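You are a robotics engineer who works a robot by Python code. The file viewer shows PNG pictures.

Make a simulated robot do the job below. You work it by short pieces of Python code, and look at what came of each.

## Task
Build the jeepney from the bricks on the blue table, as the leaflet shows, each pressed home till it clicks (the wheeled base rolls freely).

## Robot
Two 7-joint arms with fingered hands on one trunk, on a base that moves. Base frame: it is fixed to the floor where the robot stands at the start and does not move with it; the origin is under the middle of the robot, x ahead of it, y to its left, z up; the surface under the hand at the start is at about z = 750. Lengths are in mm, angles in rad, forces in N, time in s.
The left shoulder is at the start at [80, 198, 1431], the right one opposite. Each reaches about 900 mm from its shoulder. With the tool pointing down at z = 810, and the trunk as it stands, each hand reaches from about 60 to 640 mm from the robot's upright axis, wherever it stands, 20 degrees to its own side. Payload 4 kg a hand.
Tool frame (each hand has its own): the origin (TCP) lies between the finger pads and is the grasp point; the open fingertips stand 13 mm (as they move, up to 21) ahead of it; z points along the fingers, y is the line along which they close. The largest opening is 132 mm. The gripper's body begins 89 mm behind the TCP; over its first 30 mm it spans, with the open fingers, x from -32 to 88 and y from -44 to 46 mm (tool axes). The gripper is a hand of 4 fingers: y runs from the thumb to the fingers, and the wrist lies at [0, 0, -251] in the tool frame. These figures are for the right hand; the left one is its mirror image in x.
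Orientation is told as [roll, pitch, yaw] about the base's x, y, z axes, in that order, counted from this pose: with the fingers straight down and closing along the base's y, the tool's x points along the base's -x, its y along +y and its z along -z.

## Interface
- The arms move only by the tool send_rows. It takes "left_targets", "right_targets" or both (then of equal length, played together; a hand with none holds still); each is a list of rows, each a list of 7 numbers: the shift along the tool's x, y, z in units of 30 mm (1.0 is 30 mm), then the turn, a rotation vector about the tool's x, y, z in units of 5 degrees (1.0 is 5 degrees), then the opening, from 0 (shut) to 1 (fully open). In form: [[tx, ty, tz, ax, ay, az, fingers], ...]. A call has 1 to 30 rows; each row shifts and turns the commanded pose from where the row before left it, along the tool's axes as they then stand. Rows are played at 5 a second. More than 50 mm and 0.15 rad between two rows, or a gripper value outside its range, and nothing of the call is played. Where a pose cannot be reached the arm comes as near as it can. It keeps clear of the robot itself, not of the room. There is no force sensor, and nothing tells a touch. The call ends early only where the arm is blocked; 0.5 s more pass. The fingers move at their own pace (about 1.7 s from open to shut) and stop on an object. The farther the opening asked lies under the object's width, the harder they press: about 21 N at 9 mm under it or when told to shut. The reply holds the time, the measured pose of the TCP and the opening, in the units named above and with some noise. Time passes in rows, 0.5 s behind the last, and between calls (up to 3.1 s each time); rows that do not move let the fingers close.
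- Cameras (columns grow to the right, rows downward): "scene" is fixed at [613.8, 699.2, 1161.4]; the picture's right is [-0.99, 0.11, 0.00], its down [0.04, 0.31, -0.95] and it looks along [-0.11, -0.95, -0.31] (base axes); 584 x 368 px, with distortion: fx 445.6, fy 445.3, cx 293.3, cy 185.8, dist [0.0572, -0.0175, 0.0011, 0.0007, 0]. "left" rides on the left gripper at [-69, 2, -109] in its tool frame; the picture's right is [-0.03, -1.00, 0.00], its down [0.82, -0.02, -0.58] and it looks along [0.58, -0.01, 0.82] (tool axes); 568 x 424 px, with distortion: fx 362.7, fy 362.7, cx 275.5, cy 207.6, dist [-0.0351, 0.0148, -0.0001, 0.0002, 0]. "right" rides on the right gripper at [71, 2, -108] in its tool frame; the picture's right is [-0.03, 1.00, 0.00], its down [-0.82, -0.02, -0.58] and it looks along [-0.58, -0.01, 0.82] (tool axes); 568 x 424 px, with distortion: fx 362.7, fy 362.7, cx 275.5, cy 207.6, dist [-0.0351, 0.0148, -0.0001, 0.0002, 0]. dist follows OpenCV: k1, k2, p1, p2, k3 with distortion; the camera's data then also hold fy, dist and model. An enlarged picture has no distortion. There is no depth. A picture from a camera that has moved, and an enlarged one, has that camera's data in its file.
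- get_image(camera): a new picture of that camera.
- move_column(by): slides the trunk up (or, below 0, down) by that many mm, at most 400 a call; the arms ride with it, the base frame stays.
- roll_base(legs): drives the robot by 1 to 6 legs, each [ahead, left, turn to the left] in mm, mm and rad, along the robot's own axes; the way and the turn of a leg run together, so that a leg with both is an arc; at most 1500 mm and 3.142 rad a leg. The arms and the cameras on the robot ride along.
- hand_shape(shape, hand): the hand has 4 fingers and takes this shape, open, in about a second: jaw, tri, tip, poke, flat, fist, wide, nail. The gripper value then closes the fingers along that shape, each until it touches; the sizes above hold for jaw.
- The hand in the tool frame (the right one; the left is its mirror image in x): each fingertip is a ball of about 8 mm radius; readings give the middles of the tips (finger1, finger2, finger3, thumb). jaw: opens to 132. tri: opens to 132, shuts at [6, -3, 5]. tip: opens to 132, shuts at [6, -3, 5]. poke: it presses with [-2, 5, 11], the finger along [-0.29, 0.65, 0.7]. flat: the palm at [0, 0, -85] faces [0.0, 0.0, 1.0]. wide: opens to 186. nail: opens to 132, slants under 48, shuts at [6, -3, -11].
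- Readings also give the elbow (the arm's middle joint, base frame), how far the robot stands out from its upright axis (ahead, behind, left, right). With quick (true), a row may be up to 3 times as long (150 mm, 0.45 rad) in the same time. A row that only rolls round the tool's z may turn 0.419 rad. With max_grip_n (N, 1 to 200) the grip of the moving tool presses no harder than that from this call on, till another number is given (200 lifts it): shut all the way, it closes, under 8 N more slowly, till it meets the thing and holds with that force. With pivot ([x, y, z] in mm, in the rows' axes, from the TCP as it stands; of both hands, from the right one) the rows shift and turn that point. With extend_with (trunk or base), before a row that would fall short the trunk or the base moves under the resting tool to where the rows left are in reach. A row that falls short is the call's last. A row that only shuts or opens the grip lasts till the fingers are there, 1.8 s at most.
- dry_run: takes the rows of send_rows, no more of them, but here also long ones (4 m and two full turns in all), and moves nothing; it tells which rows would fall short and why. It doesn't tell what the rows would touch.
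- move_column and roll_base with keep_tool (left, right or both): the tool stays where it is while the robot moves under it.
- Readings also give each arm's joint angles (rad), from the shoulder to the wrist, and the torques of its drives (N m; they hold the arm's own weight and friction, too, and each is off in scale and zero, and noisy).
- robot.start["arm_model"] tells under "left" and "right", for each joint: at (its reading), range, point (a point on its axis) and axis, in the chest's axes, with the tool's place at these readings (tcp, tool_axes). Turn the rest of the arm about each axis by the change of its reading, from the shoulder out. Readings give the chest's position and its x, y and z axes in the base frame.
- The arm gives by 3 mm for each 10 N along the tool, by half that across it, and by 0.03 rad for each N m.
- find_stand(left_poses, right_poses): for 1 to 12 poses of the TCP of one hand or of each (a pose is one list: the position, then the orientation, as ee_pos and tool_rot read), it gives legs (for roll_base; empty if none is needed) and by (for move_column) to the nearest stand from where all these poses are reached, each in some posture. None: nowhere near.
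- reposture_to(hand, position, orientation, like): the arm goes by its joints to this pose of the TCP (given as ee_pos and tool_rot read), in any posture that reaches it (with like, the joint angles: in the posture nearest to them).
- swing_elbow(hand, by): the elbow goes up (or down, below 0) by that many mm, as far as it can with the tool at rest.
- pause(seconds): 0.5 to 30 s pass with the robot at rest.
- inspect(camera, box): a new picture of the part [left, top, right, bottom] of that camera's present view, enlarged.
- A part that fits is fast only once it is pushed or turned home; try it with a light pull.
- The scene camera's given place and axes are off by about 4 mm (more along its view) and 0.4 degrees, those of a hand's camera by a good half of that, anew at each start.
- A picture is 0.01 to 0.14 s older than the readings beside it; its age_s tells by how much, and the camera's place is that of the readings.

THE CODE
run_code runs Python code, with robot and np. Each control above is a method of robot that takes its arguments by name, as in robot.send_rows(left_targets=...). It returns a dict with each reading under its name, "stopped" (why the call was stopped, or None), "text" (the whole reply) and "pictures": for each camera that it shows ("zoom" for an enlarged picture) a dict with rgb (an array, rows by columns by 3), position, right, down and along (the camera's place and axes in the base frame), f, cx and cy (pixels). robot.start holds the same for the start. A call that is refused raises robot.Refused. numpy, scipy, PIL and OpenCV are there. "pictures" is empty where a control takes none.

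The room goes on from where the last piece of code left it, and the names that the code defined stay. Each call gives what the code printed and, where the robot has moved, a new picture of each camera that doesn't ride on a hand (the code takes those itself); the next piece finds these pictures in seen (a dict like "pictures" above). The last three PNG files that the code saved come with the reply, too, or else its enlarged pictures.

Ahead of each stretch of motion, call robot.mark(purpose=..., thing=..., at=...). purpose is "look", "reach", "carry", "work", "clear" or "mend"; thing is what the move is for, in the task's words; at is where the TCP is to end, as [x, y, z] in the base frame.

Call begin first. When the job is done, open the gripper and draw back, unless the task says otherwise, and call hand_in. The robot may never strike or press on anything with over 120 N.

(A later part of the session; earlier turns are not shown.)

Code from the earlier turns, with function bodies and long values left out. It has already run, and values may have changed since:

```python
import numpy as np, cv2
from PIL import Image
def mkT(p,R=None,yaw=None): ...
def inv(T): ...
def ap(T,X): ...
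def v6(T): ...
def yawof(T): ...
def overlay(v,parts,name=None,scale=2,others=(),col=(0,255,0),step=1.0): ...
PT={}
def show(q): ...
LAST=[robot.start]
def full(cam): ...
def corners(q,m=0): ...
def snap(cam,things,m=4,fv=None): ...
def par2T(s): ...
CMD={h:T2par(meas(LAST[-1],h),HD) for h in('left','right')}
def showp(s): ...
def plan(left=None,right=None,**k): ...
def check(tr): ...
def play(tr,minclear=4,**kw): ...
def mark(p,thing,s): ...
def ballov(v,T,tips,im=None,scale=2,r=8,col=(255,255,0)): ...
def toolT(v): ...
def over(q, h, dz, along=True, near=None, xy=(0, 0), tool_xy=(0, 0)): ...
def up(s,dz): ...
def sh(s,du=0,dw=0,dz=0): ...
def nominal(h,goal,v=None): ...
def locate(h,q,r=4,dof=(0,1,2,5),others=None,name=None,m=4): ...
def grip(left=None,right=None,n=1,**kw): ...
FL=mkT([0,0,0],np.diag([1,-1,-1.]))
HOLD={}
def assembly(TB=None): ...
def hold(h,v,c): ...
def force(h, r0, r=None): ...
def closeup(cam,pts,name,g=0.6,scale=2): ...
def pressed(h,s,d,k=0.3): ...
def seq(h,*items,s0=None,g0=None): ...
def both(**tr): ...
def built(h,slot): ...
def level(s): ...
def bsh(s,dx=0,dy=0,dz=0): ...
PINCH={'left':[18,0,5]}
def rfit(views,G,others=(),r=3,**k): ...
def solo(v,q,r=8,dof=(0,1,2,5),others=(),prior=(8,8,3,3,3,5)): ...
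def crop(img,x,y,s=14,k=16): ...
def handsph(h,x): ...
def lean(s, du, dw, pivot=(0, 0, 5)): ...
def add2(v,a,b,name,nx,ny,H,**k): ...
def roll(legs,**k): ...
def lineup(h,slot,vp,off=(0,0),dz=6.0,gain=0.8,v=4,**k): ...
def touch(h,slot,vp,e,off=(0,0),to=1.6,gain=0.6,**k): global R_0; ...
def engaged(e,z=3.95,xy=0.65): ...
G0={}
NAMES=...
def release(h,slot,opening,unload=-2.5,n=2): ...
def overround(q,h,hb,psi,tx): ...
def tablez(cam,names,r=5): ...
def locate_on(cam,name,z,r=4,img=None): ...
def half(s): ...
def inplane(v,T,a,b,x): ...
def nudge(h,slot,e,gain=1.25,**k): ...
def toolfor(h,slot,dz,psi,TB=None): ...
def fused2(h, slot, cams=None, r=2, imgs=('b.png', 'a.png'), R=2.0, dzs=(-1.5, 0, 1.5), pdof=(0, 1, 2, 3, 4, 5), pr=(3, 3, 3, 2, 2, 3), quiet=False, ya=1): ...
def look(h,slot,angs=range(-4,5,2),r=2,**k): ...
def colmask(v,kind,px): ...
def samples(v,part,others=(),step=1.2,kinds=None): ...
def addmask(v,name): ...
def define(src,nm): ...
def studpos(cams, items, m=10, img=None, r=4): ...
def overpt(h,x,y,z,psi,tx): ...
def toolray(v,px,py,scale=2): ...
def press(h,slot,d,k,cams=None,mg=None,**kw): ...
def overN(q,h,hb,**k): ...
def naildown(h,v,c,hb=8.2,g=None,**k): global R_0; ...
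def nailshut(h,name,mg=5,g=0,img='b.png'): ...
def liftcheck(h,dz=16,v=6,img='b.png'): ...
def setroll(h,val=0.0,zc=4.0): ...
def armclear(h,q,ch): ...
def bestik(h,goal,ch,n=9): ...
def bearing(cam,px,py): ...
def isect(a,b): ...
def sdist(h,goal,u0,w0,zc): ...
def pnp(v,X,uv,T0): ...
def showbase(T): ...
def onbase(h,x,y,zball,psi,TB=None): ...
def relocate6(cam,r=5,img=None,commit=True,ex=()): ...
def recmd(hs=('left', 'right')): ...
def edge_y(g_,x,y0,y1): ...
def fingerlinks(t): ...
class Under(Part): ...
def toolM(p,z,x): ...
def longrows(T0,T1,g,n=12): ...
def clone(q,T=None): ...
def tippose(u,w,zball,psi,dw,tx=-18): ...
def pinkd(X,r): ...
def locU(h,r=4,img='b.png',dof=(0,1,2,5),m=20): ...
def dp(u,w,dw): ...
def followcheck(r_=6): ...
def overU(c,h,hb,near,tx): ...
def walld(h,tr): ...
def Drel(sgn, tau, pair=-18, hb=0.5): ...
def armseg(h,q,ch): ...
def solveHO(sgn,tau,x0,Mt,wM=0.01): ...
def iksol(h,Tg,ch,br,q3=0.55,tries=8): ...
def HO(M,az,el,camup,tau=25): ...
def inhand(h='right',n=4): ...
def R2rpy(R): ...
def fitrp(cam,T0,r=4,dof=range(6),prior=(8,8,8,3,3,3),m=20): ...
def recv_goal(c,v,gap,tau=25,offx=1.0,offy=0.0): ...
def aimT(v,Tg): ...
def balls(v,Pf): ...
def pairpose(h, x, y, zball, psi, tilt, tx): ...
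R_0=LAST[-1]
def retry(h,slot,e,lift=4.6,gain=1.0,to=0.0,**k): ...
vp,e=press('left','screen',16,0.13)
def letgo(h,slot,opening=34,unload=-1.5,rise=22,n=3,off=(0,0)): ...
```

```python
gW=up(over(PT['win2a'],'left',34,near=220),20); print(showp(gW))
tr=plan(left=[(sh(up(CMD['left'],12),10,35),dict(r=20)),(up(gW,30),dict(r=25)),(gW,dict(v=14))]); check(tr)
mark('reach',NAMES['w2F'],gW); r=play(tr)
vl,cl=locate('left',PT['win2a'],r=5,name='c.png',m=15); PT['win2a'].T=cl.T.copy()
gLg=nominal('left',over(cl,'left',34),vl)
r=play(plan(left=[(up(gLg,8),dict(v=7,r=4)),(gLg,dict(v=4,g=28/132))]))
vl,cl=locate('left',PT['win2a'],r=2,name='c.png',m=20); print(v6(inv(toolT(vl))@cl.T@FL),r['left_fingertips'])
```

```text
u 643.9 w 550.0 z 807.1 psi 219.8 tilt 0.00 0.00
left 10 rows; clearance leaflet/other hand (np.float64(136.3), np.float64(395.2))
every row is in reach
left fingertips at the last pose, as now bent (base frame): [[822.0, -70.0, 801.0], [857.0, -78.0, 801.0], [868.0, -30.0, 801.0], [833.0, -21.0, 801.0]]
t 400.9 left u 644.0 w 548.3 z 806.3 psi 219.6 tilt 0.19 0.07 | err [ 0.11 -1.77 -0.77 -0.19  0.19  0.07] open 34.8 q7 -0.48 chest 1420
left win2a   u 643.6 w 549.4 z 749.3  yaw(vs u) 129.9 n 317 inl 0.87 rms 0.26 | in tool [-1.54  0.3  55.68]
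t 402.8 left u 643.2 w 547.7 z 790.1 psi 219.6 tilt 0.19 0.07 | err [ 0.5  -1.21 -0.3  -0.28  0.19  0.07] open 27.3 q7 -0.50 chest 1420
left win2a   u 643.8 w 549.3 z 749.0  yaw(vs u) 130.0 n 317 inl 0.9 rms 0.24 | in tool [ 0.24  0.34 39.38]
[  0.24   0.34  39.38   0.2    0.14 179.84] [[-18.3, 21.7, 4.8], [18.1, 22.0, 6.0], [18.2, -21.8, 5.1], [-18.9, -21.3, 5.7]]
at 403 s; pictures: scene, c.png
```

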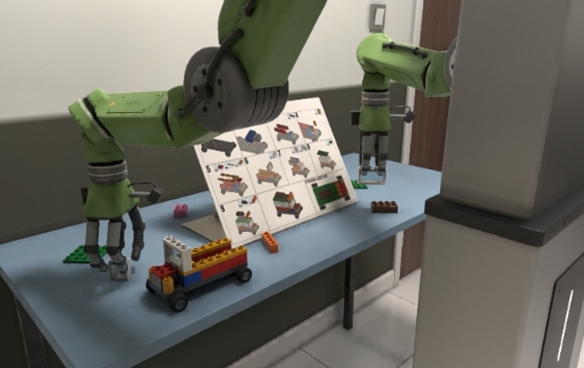

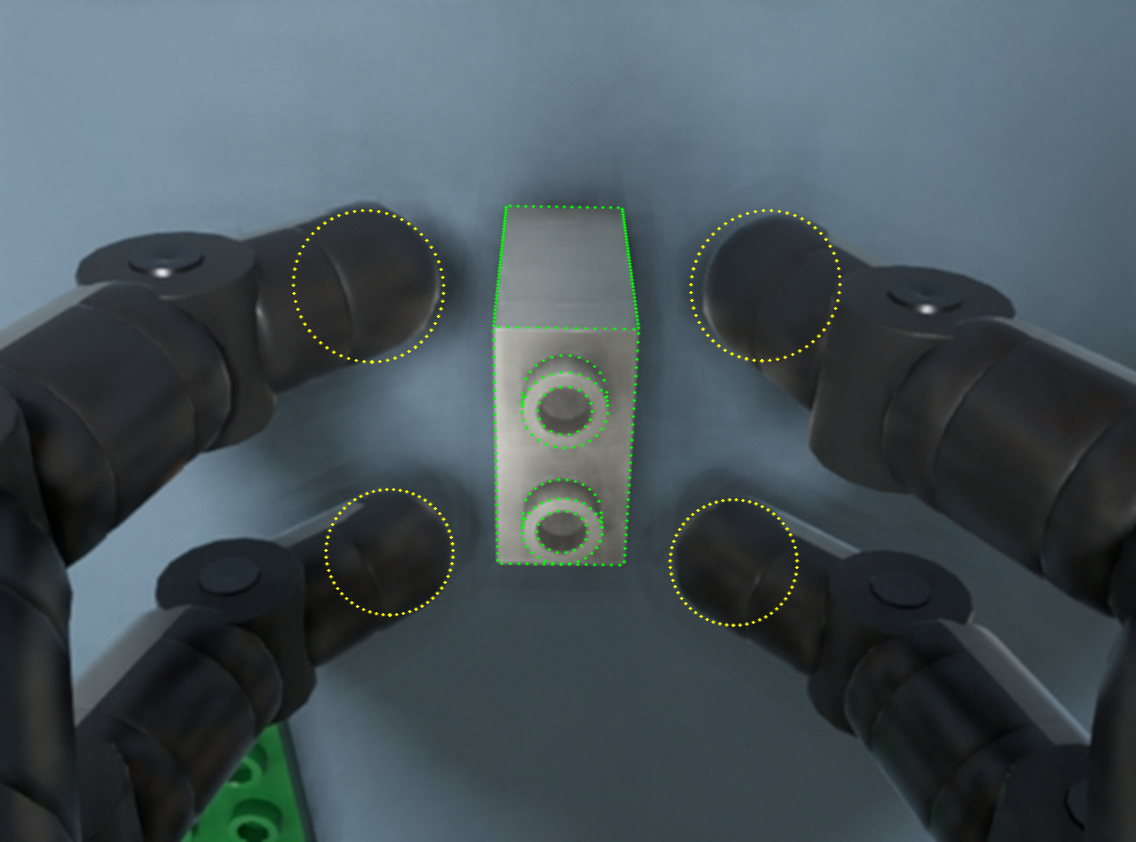

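```python
r=grip(left=7,n=3); print(r['left_fingertips'])
vl,cl=locate('left',cl,r=2,name='c.png',m=20,dof=range(6)); hold('left',vl,cl); print(v6(HOLD['left'][1]@FL))
closeup('scene',corners(cl,25),'a.png')
```

```text
t 404.5 left u 643.2 w 547.8 z 789.8 psi 219.6 tilt 0.19 0.07 | err [ 0.52 -1.07 -0.6  -0.28  0.19  0.07] open 7.7 q7 -0.50 chest 1420
[[-17.7, 5.3, 2.7], [17.7, 9.7, 4.2], [17.6, -6.8, 2.7], [-18.9, -10.2, 3.9]]
left win2a   u 642.9 w 558.0 z 748.0  yaw(vs u) 125.4 n 220 inl 0.36 rms 0.66 | in tool [ 6.24  6.62 40.23]
[   6.24    6.62   40.23   -1.21   -2.   -175.54]
at 405 s; pictures: scene, c.png, a.png
```

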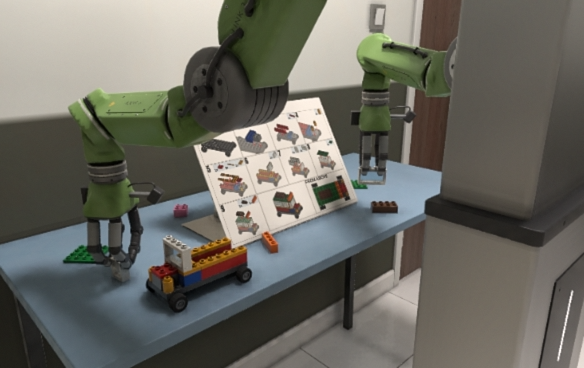

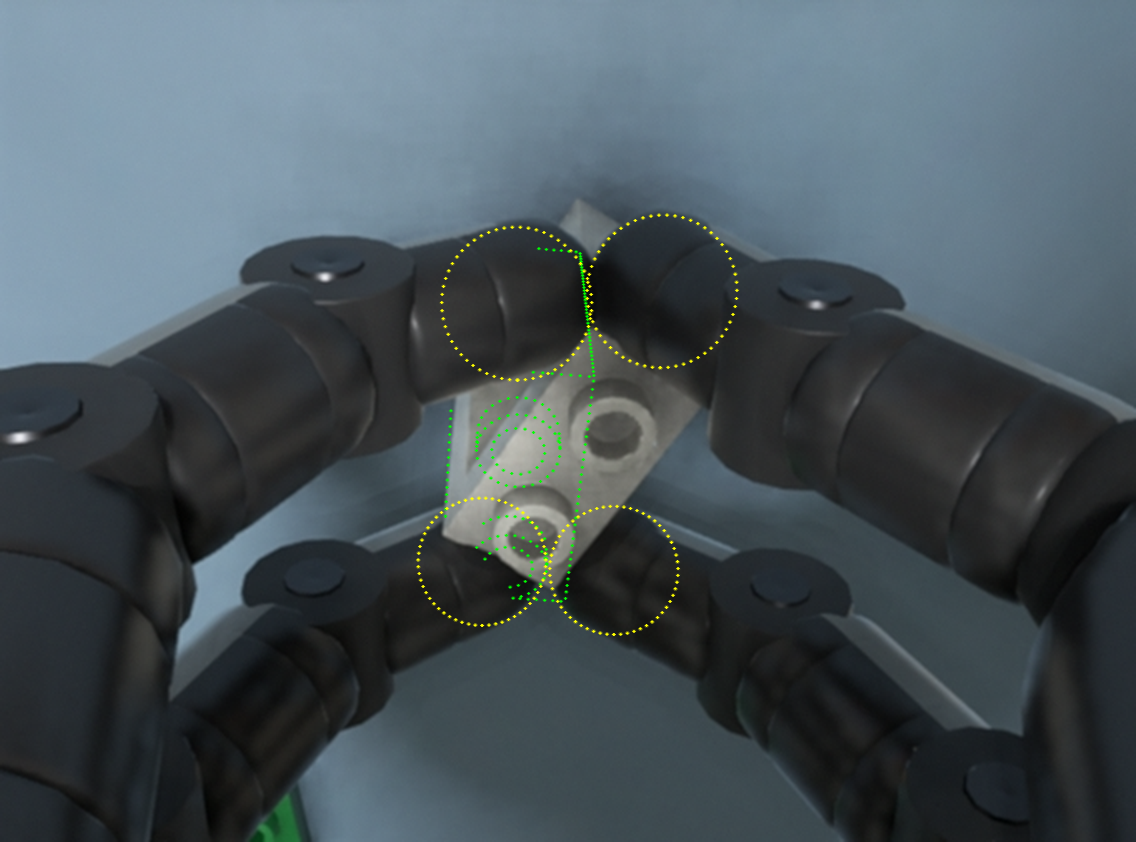

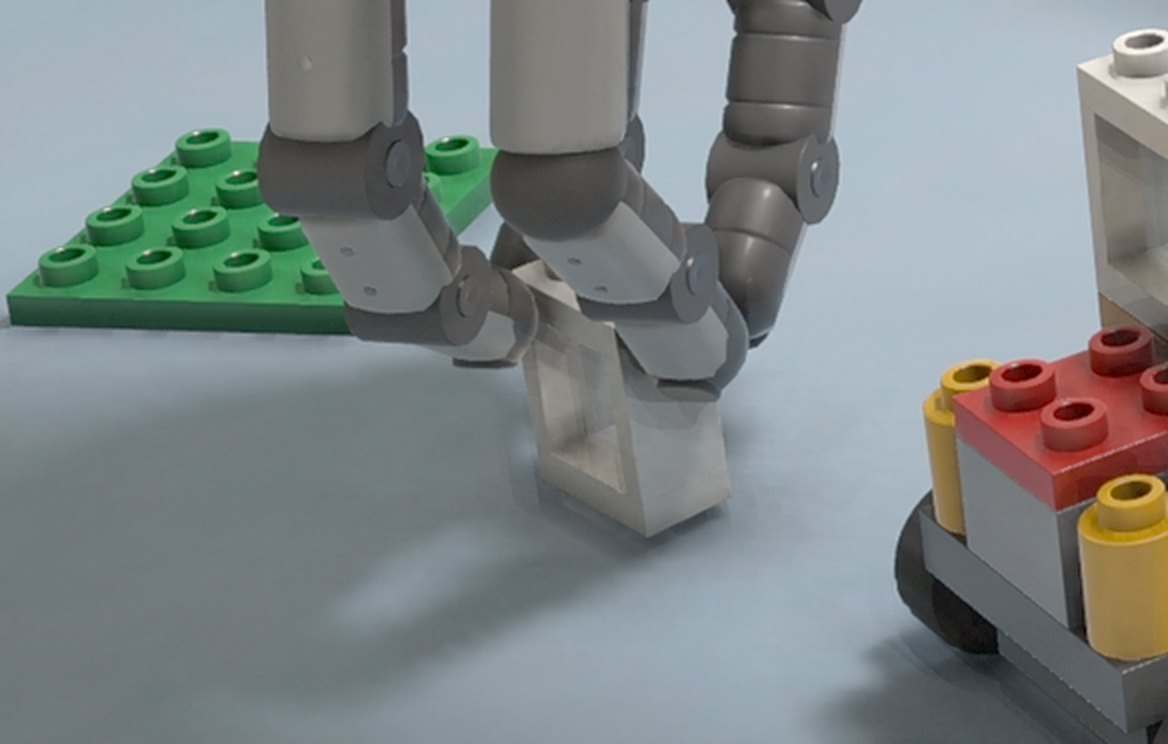

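```python
HOLD.pop('left'); mark('mend','short window (grip anew)',CMD['left'])
r=grip(left=48,n=3)
best=None
T0=PT['win2a'].T.copy(); Tt=toolT(full('left')); p=ap(Tt,[0,0,39.4]); v=snap('left',[clone(PT['win2a'],mkT(p,yaw=yawof(T0)))],m=22)
for a in range(-60,61,10):
    try: c,s=solo(v,clone(PT['win2a'],mkT(p,yaw=yawof(T0)+np.radians(a))),r=5)
    except Exception: continue
    if best is None or s['inl']>best[1]['inl']: best=(c,s)
cl,s=best; vl=v; print(show(cl),s['inl'],v6(inv(toolT(v))@cl.T@FL)); PT['win2a'].T=cl.T.copy()
Image.fromarray(ballov(v,toolT(v),LAST[-1]['left_fingertips'],overlay(v,[cl]))).save('c.png')
print(PINCH)
```

```text
t 406.3 left u 643.2 w 547.7 z 789.9 psi 219.6 tilt 0.19 0.07 | err [ 0.5  -1.21 -0.5  -0.28  0.19  0.07] open 49.0 q7 -0.50 chest 1420
win2a   u 643.8 w 549.1 z 748.4  yaw(vs u) 88.4 0.73 [   0.01    0.28   39.86   -0.2    -0.05 -138.54]
{'left': None}
at 406 s; pictures: scene, c.png
```

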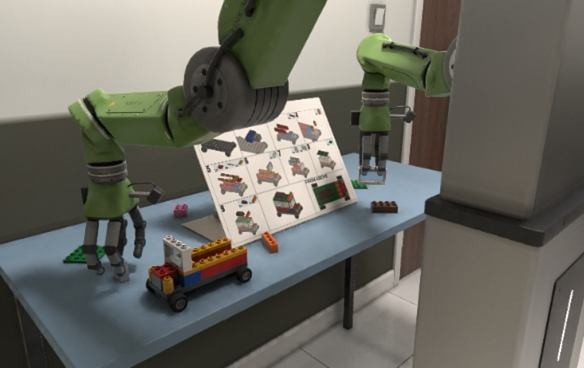

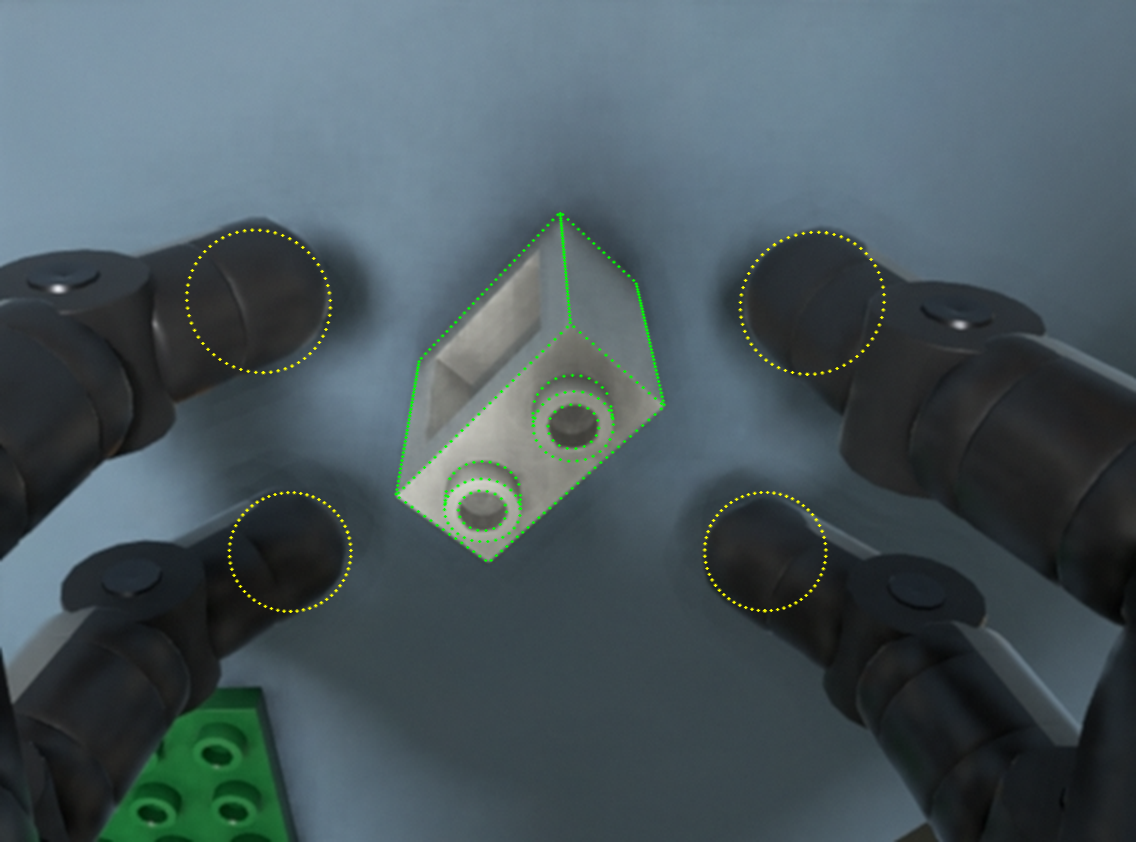

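```python
gLg=nominal('left',over(cl,'left',35.5,near=180,tool_xy=(-18,0)),vl); print(showp(gLg))
m=gLg.copy(); m[:3]=CMD['left'][:3]+(gLg[:3]-CMD['left'][:3])*0.7; m[3]=CMD['left'][3]+(gLg[3]-CMD['left'][3])*0.9
r=play(plan(left=[(m,dict(r=2,v=6)),(gLg,dict(v=3,g=30/132))]))
vl,cl=locate('left',PT['win2a'],r=2,name='c.png',m=20); e=v6(inv(toolT(vl))@cl.T@FL); print(e,r['left_fingertips'])
if abs(e[0]+18)<1.5 and abs(e[1])<1.3 and abs(e[2]-40.5)<1.3:
    r=grip(left=7,n=3); print(r['left_fingertips'])
    vl,cl=locate('left',cl,r=2,name='c.png',m=20,dof=range(6)); hold('left',vl,cl); print(v6(HOLD['left'][1]@FL))
    closeup('scene',corners(cl,25),'a.png')
```

```text
u 642.0 w 566.9 z 791.0 psi 178.4 tilt 0.00 0.00
t 408.6 left u 642.7 w 565.1 z 790.2 psi 178.3 tilt -0.05 0.17 | err [ 0.66 -1.79 -0.83 -0.13 -0.05  0.17] open 29.9 q7 -1.22 chest 1420
left win2a   u 643.5 w 549.0 z 749.7  yaw(vs u) 88.4 n 317 inl 0.89 rms 0.23 | in tool [-18.08  -0.47  39.07]
[-18.08  -0.47  39.07   0.28  -0.16 179.89] [[-18.2, 22.2, 4.9], [17.6, 22.4, 5.1], [17.7, -21.7, 5.3], [-19.0, -23.2, 4.8]]
at 409 s; pictures: scene, c.png
```

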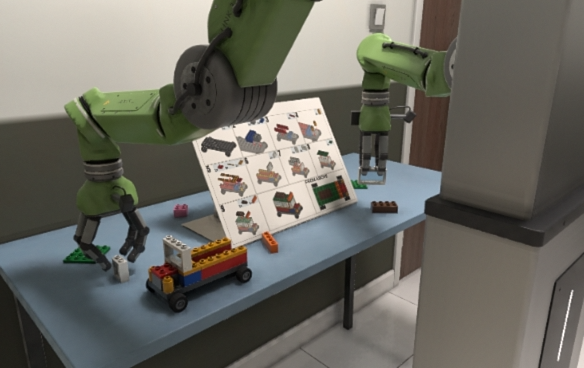

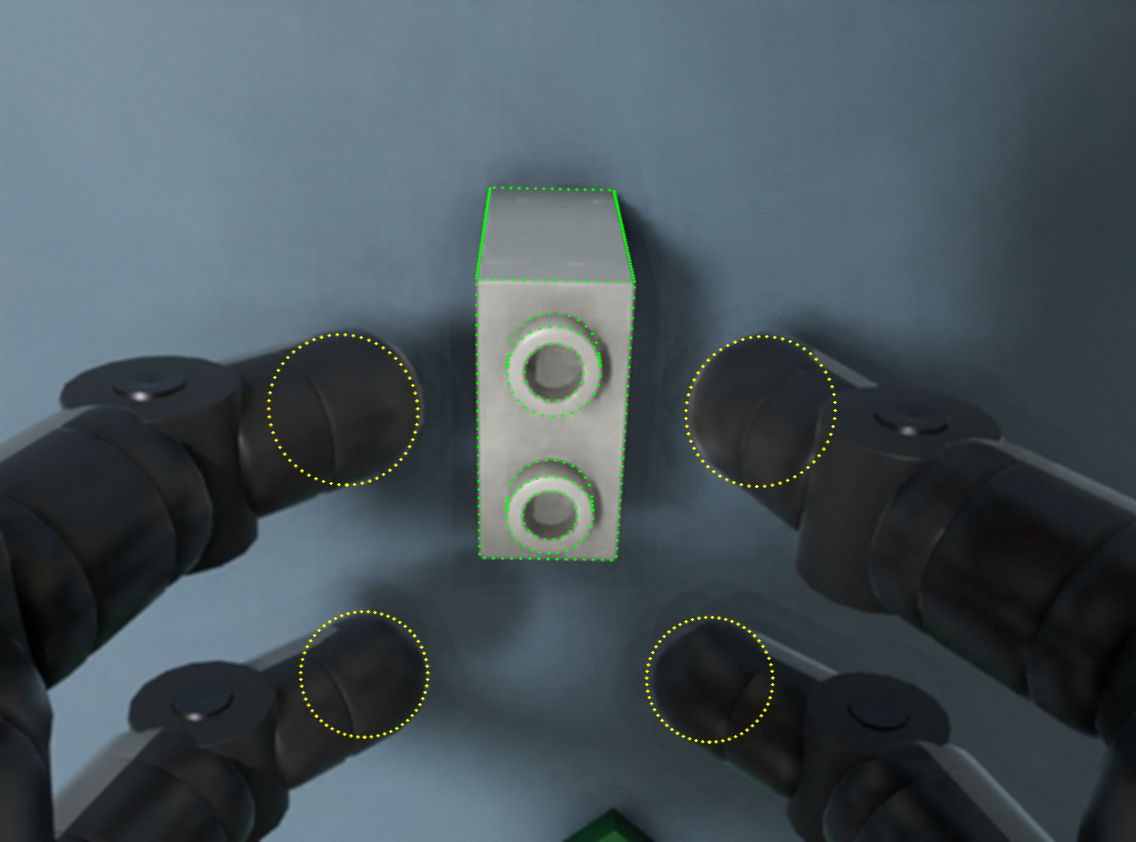

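```python
r=grip(left=7,n=3); print(r['left_fingertips'])
vl,cl=locate('left',cl,r=2,name='c.png',m=20,dof=range(6)); hold('left',vl,cl); print(v6(HOLD['left'][1]@FL))
closeup('scene',corners(cl,25),'a.png')
```

```text
t 410.7 left u 642.5 w 565.2 z 790.3 psi 178.3 tilt -0.05 0.17 | err [ 0.46 -1.69 -0.73 -0.13 -0.05  0.17] open 10.2 q7 -1.22 chest 1420
[[-18.5, 14.1, 5.4], [18.0, 5.8, 2.1], [17.9, -6.4, 1.9], [-18.6, -12.8, 5.4]]
left win2a   u 642.5 w 549.3 z 750.2  yaw(vs u) 87.6 n 317 inl 0.85 rms 0.22 | in tool [-17.79   0.42  38.75]
[ -17.79    0.42   38.75   -0.22    0.21 -179.26]
at 411 s; pictures: scene, c.png, a.png
```

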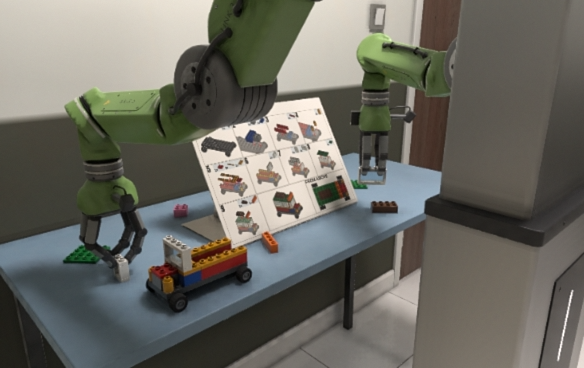

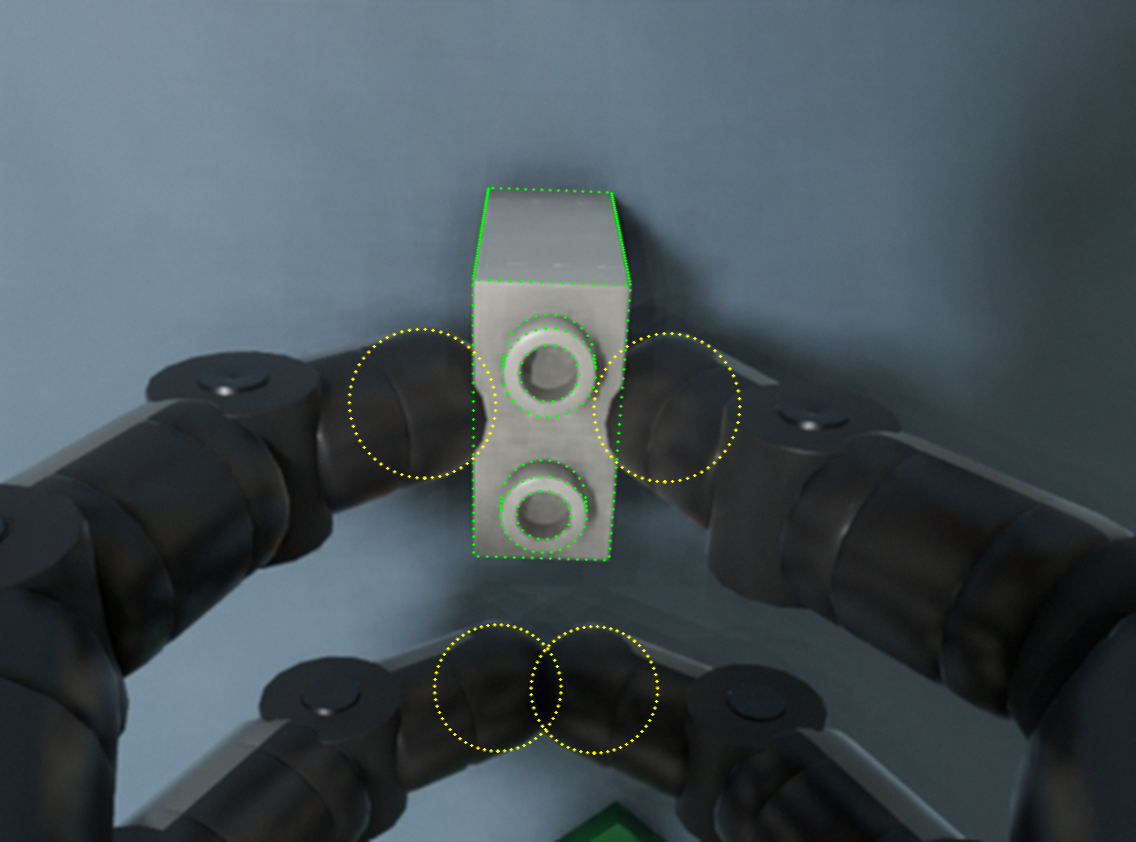

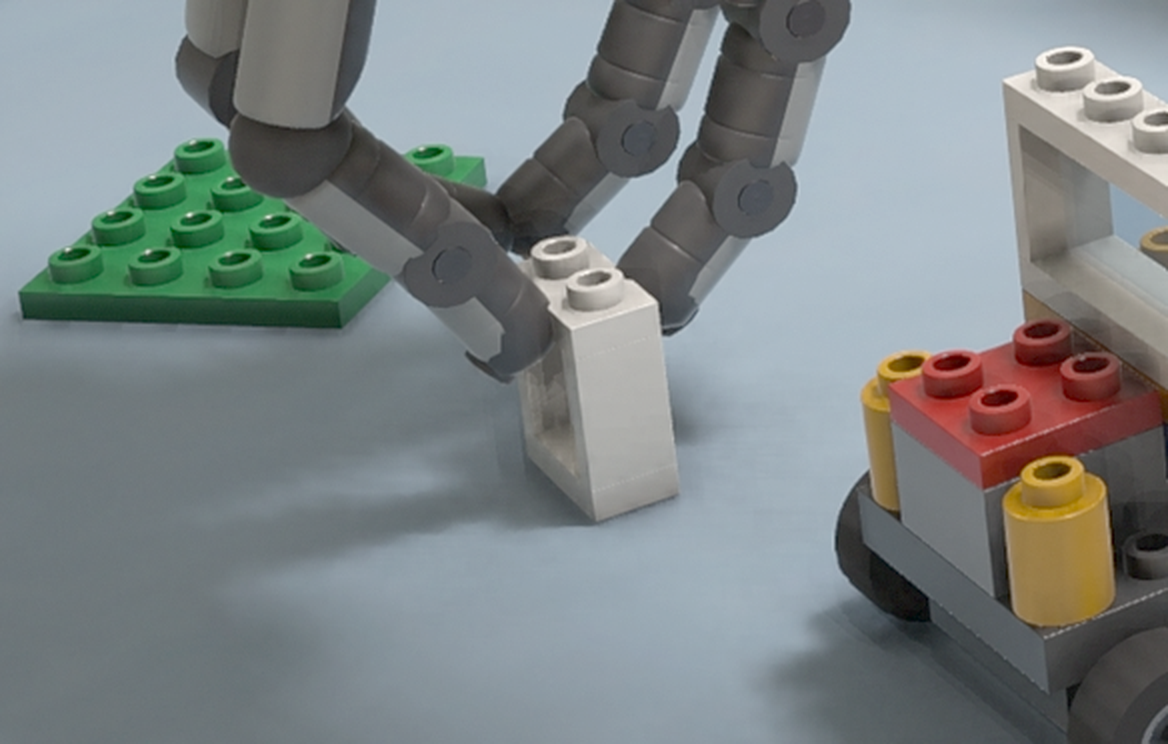

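```python
gH=toolfor('left','w2F',12,90); print(showp(gH))
m=sh(up(gH,22),10,45); m[3]=gH[3]+0.12
tr=plan(left=[(up(CMD['left'],12),dict(v=8,r=6)),(m,dict(r=35)),(up(gH,12),dict(r=8,v=20)),(gH,dict(v=7))]); check(tr)
def jeepclear(h,tr,skipheld=False):
    # least distance of the hand's spheres and the held part's corners from the built parts' boxes
    out=[]
    for x in tr:
        X,rr=handsph(h,x)
        if h in HOLD and not skipheld:
            q=clone(PT[HOLD[h][0]],par2T(x[:6])@HOLD[h][1]); C=corners(q); X=np.vstack([X,C]); rr=np.r_[rr,np.zeros(len(C))]
        d=1e9
        for q in assembly():
            Cq=ap(inv(q.T),corners(q)); lo_,hi_=Cq.min(0),Cq.max(0); Y=ap(inv(q.T),X); d=min(d,(np.linalg.norm(np.maximum(0,np.maximum(lo_-Y,Y-hi_)),axis=1)-rr).min())
        out.append(round(d,1))
    return out
print(jeepclear('left',tr['left']))
```

```text
u 536.3 w 451.4 z 858.6 psi 90.2 tilt 0.42 -0.16
left 17 rows; clearance leaflet/other hand (np.float64(95.2), np.float64(343.5))
every row is in reach
left fingertips at the last pose, as now bent (base frame): [[705.0, -14.0, 853.0], [682.0, -42.0, 856.0], [689.0, -52.0, 856.0], [722.0, -36.0, 853.0]]
[np.float64(59.0), np.float64(65.1), np.float64(63.2), np.float64(52.5), np.float64(43.5), np.float64(37.1), np.float64(30.6), np.float64(24.1), np.float64(20.4), np.float64(20.6), np.float64(23.8), np.float64(23.5), np.float64(15.1), np.float64(13.9), np.float64(15.6), np.float64(10.0), np.float64(8.0)]
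at 411 s; pictures: scene
```

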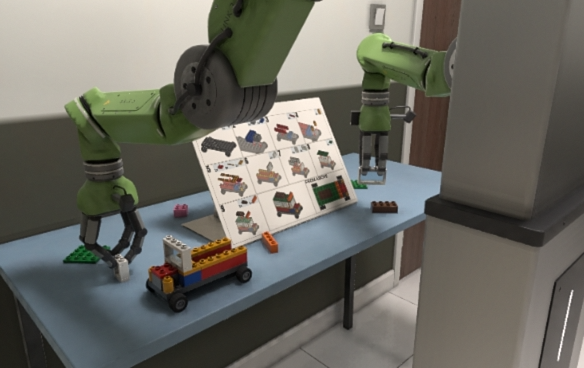

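```python
mark('carry',NAMES['w2F'],gH); r=play(tr); print(r['left_fingertips'])
PINCH['left']=[-18,0,5]
vp,e=look('left','w2F',r=5)
```

```text
t 414.6 left u 536.0 w 450.8 z 859.4 psi 90.2 tilt 0.30 -0.20 | err [-0.3  -0.55  0.76  0.01 -0.12 -0.04] open 9.4 q7 -2.26 chest 1416
[[-18.5, 14.1, 5.4], [17.5, 5.9, 2.9], [17.9, -6.4, 1.9], [-18.6, -12.8, 5.4]]
-4 {'n': 318, 'inl': 0.77, 'rms': 0.4, 'sd': array([0.06, 0.05, 0.13, 0.08, 0.09, 0.1 ])} in tool [ -17.88    0.77   39.44    0.57   -1.73 -179.66]
   left: assembly q 0.69 n 2680  u 556.9 w 429.3 z 771.5 yaw -0.73 tilt [ 0.02 -0.47]
   scene: assembly q 0.73 n 4078  u 556.6 w 425.9 z 771.5 yaw -0.43 tilt [-0.19 -0.18]
win2a vs w2F: dxyz [-0.46  1.26 11.31] rot [ 1.09 -0.27  0.57] q 0.72 | others [(0.72, [-0.5, 1.3, 11.3]), (0.72, [-0.5, 1.3, 11.3])]
      in tool [ -17.96    0.78   39.      0.47   -1.6  -179.58]
at 415 s; pictures: scene, b.png, a.png
```

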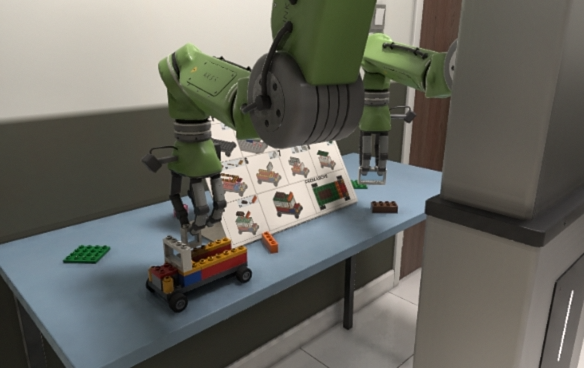

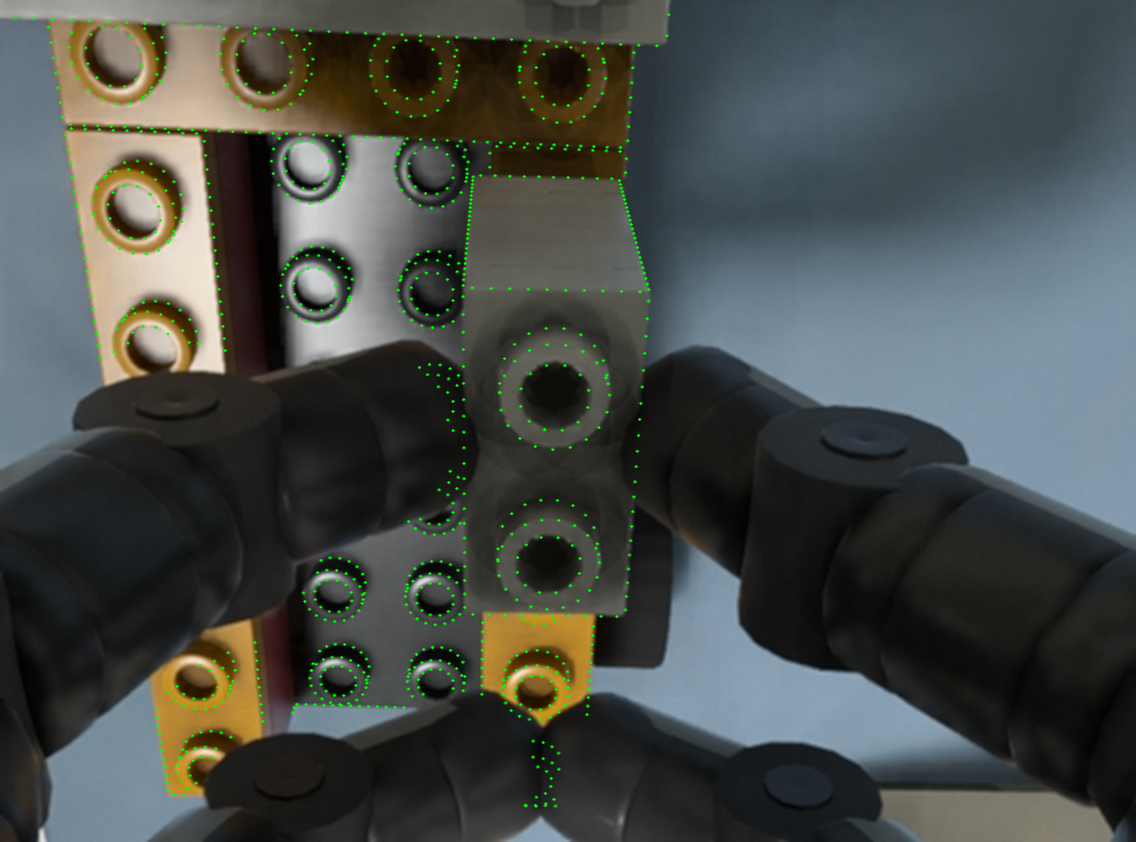

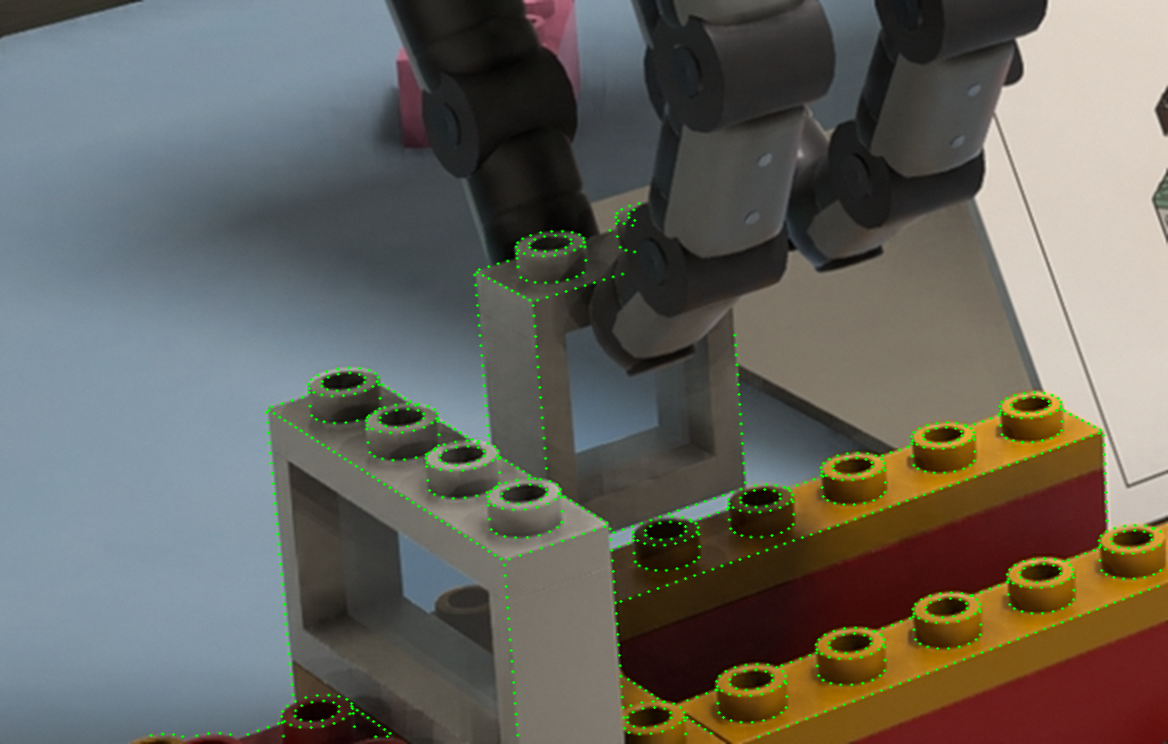

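```python
def land(h,slot,vp,e,off=(0,0),to=1.9,gain=0.9,**k):
    # from a lined-up hover: correct the offset alone, still sinking, and go on down
    global R_0
    R_0=LAST[-1]; s=bsh(CMD[h],gain*(off[0]-e[0]),gain*(off[1]-e[1])); s[3]-=np.radians(e[5])*0.7; g0=up(s,-e[2]); G0[h]=g0
    mark('work',NAMES[slot]+' (press home)',g0)
    play(plan(**{h:[(up(g0,max(4.9,e[2]-0.6)),dict(v=0.8,r=0)),(up(g0,to),dict(v=1.3))]})); print('   F',force(h,R_0))
    return look(h,slot,**k)
vp,e=lineup('left','w2F',vp,dz=6,gain=1.0,v=3)
if np.hypot(e[0],e[1])<1.3 and e[2]>4.5:
    vp,e=land('left','w2F',vp,e); print(engaged(e))
```

```text
t 415.9 left u 536.4 w 450.6 z 853.4 psi 89.8 tilt -0.62 -0.61 | err [-0.65 -1.16 -0.04  0.24 -0.01 -0.02] open 10.8 q7 -2.30 chest 1416
-2 {'n': 317, 'inl': 0.79, 'rms': 0.3, 'sd': array([0.04, 0.03, 0.09, 0.05, 0.07, 0.07])} in tool [-18.59   0.43  38.68  -1.05   0.46 178.74]
   left: assembly q 0.70 n 2630  u 555.5 w 427.9 z 771.9 yaw -0.64 tilt [-0.04 -0.34]
   scene: assembly q 0.73 n 4118  u 556.7 w 425.8 z 771.5 yaw -0.43 tilt [-0.21 -0.17]
win2a vs w2F: dxyz [ 0.56 -0.2   5.81] rot [-0.52 -0.34  1.85] q 0.72 | others [(0.72, [0.6, -0.2, 5.8]), (0.72, [0.6, -0.2, 5.8])]
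      in tool [-18.61   0.43  38.63  -1.13   0.45 178.65]
t 417.6 left u 535.2 w 450.2 z 850.9 psi 88.4 tilt -0.56 -0.40 | err [-1.35 -1.38  1.38  0.11  0.05  0.19] open 10.7 q7 -2.33 chest 1416
   F [-0.24 -1.22  3.75]
0 {'n': 317, 'inl': 0.8, 'rms': 0.31, 'sd': array([0.04, 0.03, 0.1 , 0.05, 0.07, 0.07])} in tool [-18.03   0.26  38.35   0.5   -0.28 178.88]
   left: assembly q 0.70 n 2535  u 555.0 w 427.8 z 773.8 yaw -0.67 tilt [-0.06 -0.44]
   scene: assembly q 0.73 n 4162  u 555.8 w 425.9 z 771.5 yaw -0.42 tilt [-0.23 -0.17]
win2a vs w2F: dxyz [ 0.12 -0.06  3.16] rot [-0.95  0.44  0.33] q 0.75 | others [(0.75, [0.1, -0.1, 3.2]), (0.75, [0.1, -0.1, 3.2])]
      in tool [-18.08   0.29  38.26   0.26  -0.26 178.89]
True
at 418 s; pictures: scene, b.png, a.png
```

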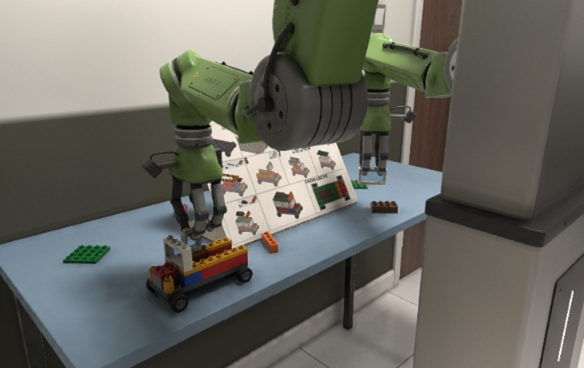

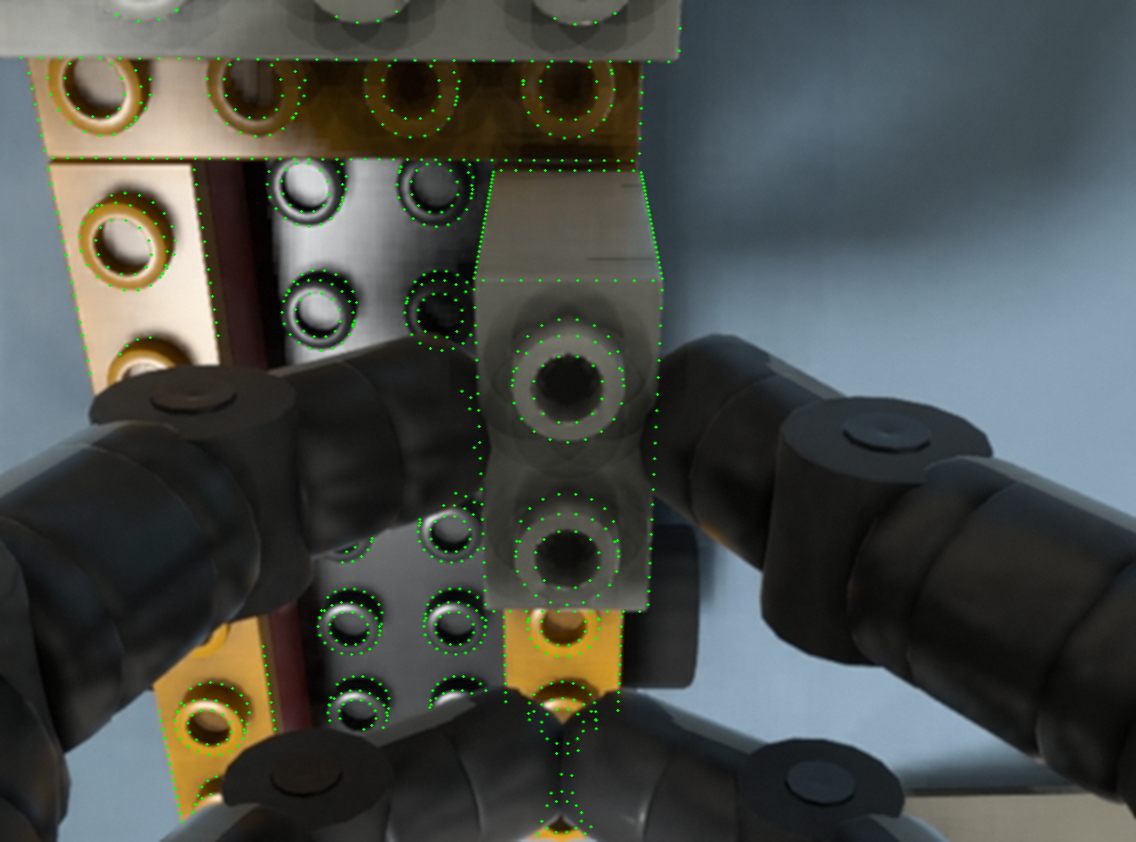

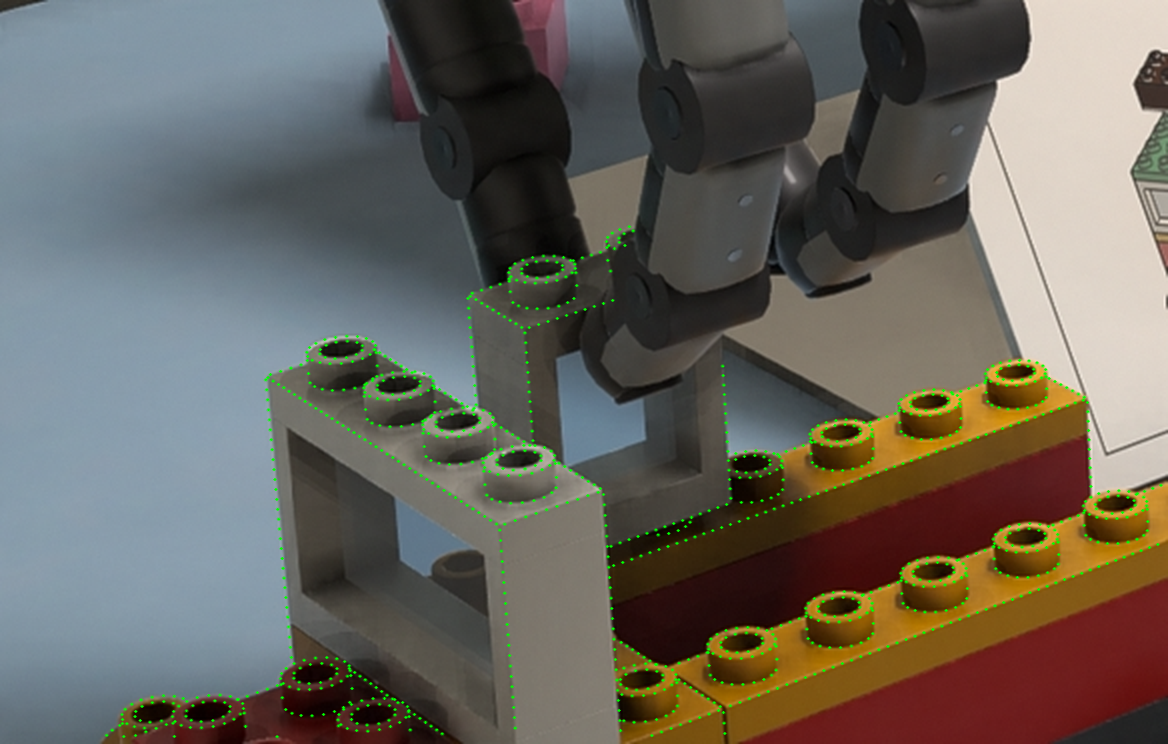

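```python
vp,e=press('left','w2F',10,0.13)
```

```text
t 419.1 left u 537.0 w 450.9 z 845.0 psi 88.4 tilt -0.59 -0.85 | err [ 0.28  0.65  3.98  0.1   0.02 -0.25] open 10.8 q7 -2.34 chest 1417
   F [ 0.27 -0.72  9.33] [[-18.4, 13.1, 3.5], [17.8, 5.8, 1.7], [17.9, -6.4, 1.9], [-19.2, -13.3, 5.1]]
   left: assembly q 0.69 n 2473  u 555.6 w 427.8 z 772.6 yaw -0.70 tilt [ 0.05 -0.43]
   scene: assembly q 0.73 n 4191  u 555.7 w 426.0 z 771.4 yaw -0.44 tilt [-0.23 -0.14]
win2a in w2F: dxyz [ 0.12 -0.06  0.02] rot [0.03 0.3  0.45] q 0.75 corner gaps [-0.06 -0.07  0.11  0.1 ]
      in tool [-18.1    0.69  36.52   0.29   1.58 178.77]
at 419 s; pictures: scene, b.png, a.png
```

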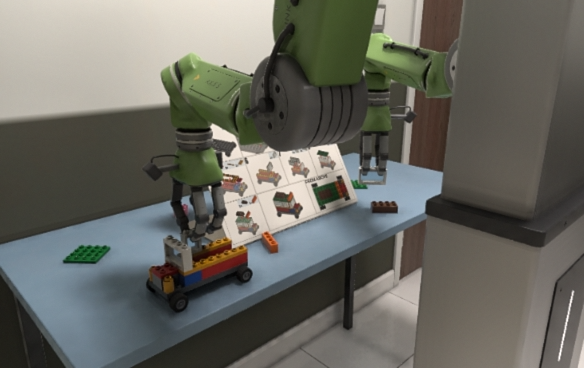

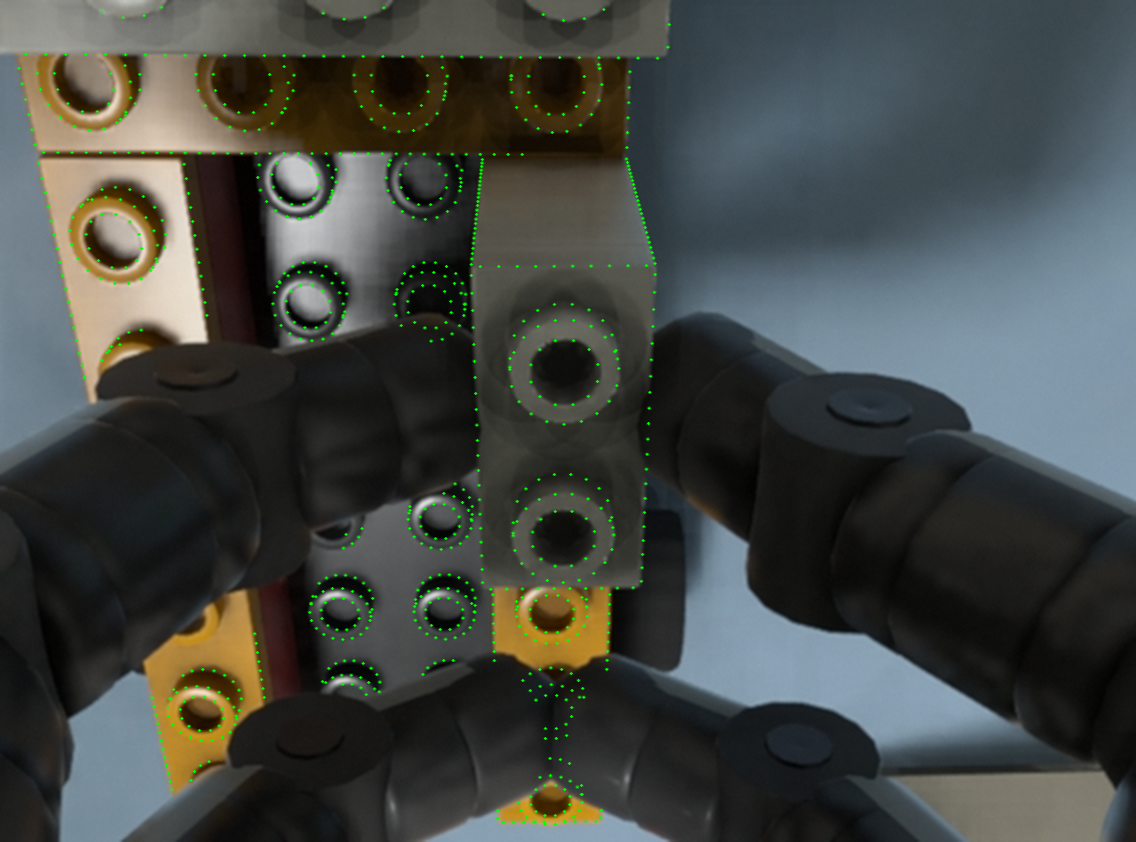

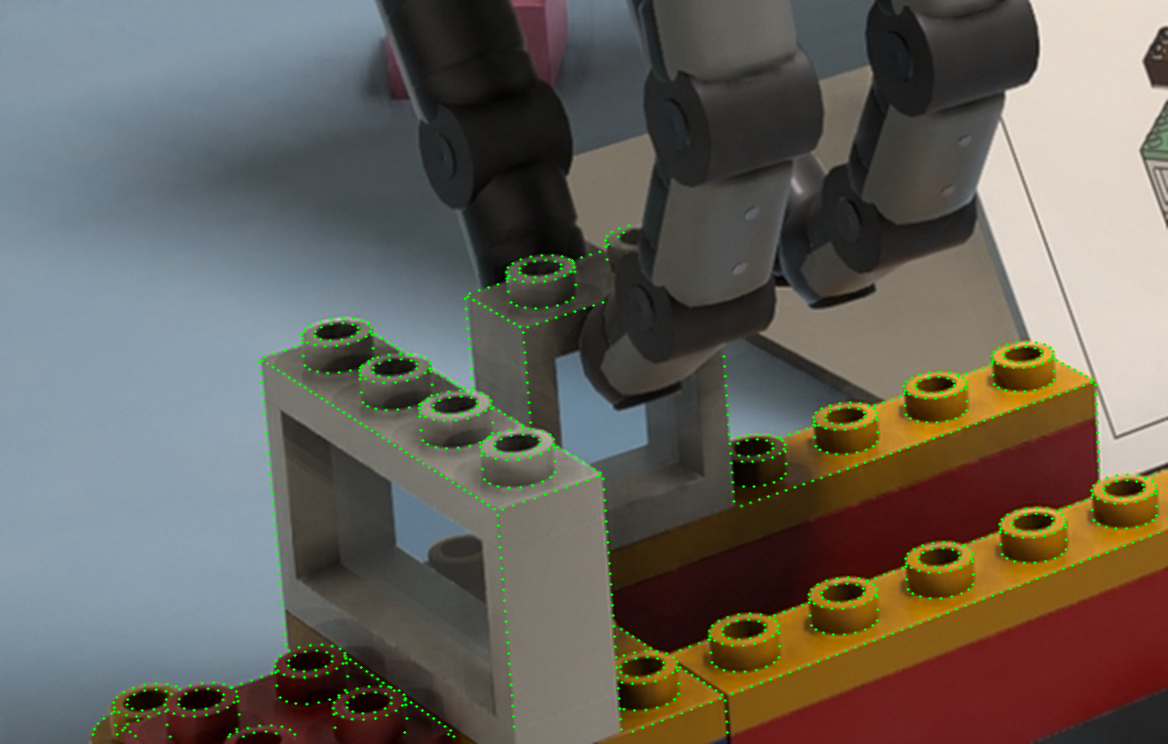

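```python
PINCH['left']=None
d=letgo('left','w2F',opening=36,unload=-2.5,rise=27)
```

```text
t 422.4 left u 536.5 w 451.9 z 871.2 psi 88.3 tilt -0.49 -0.49 | err [-0.03  0.37 -0.92  0.05  0.12  0.1 ] open 36.1 q7 -2.28 chest 1416
[[-18.6, 26.2, 4.9], [17.8, 24.3, 4.8], [18.5, -26.3, 5.4], [-17.3, -26.3, 5.4]]
scene q 0.73 2675 u 556.1 w 425.8 z 771.5 yaw -0.35 tilt [-0.2  -0.18]
left q 0.72 2170 u 556.4 w 429.3 z 771.4 yaw -0.75 tilt [ 0.17 -0.33]
   moved [ 0.81 -1.54 -1.18  0.12  0.1  -0.05]
at 422 s; pictures: scene, a.png, b.png
```

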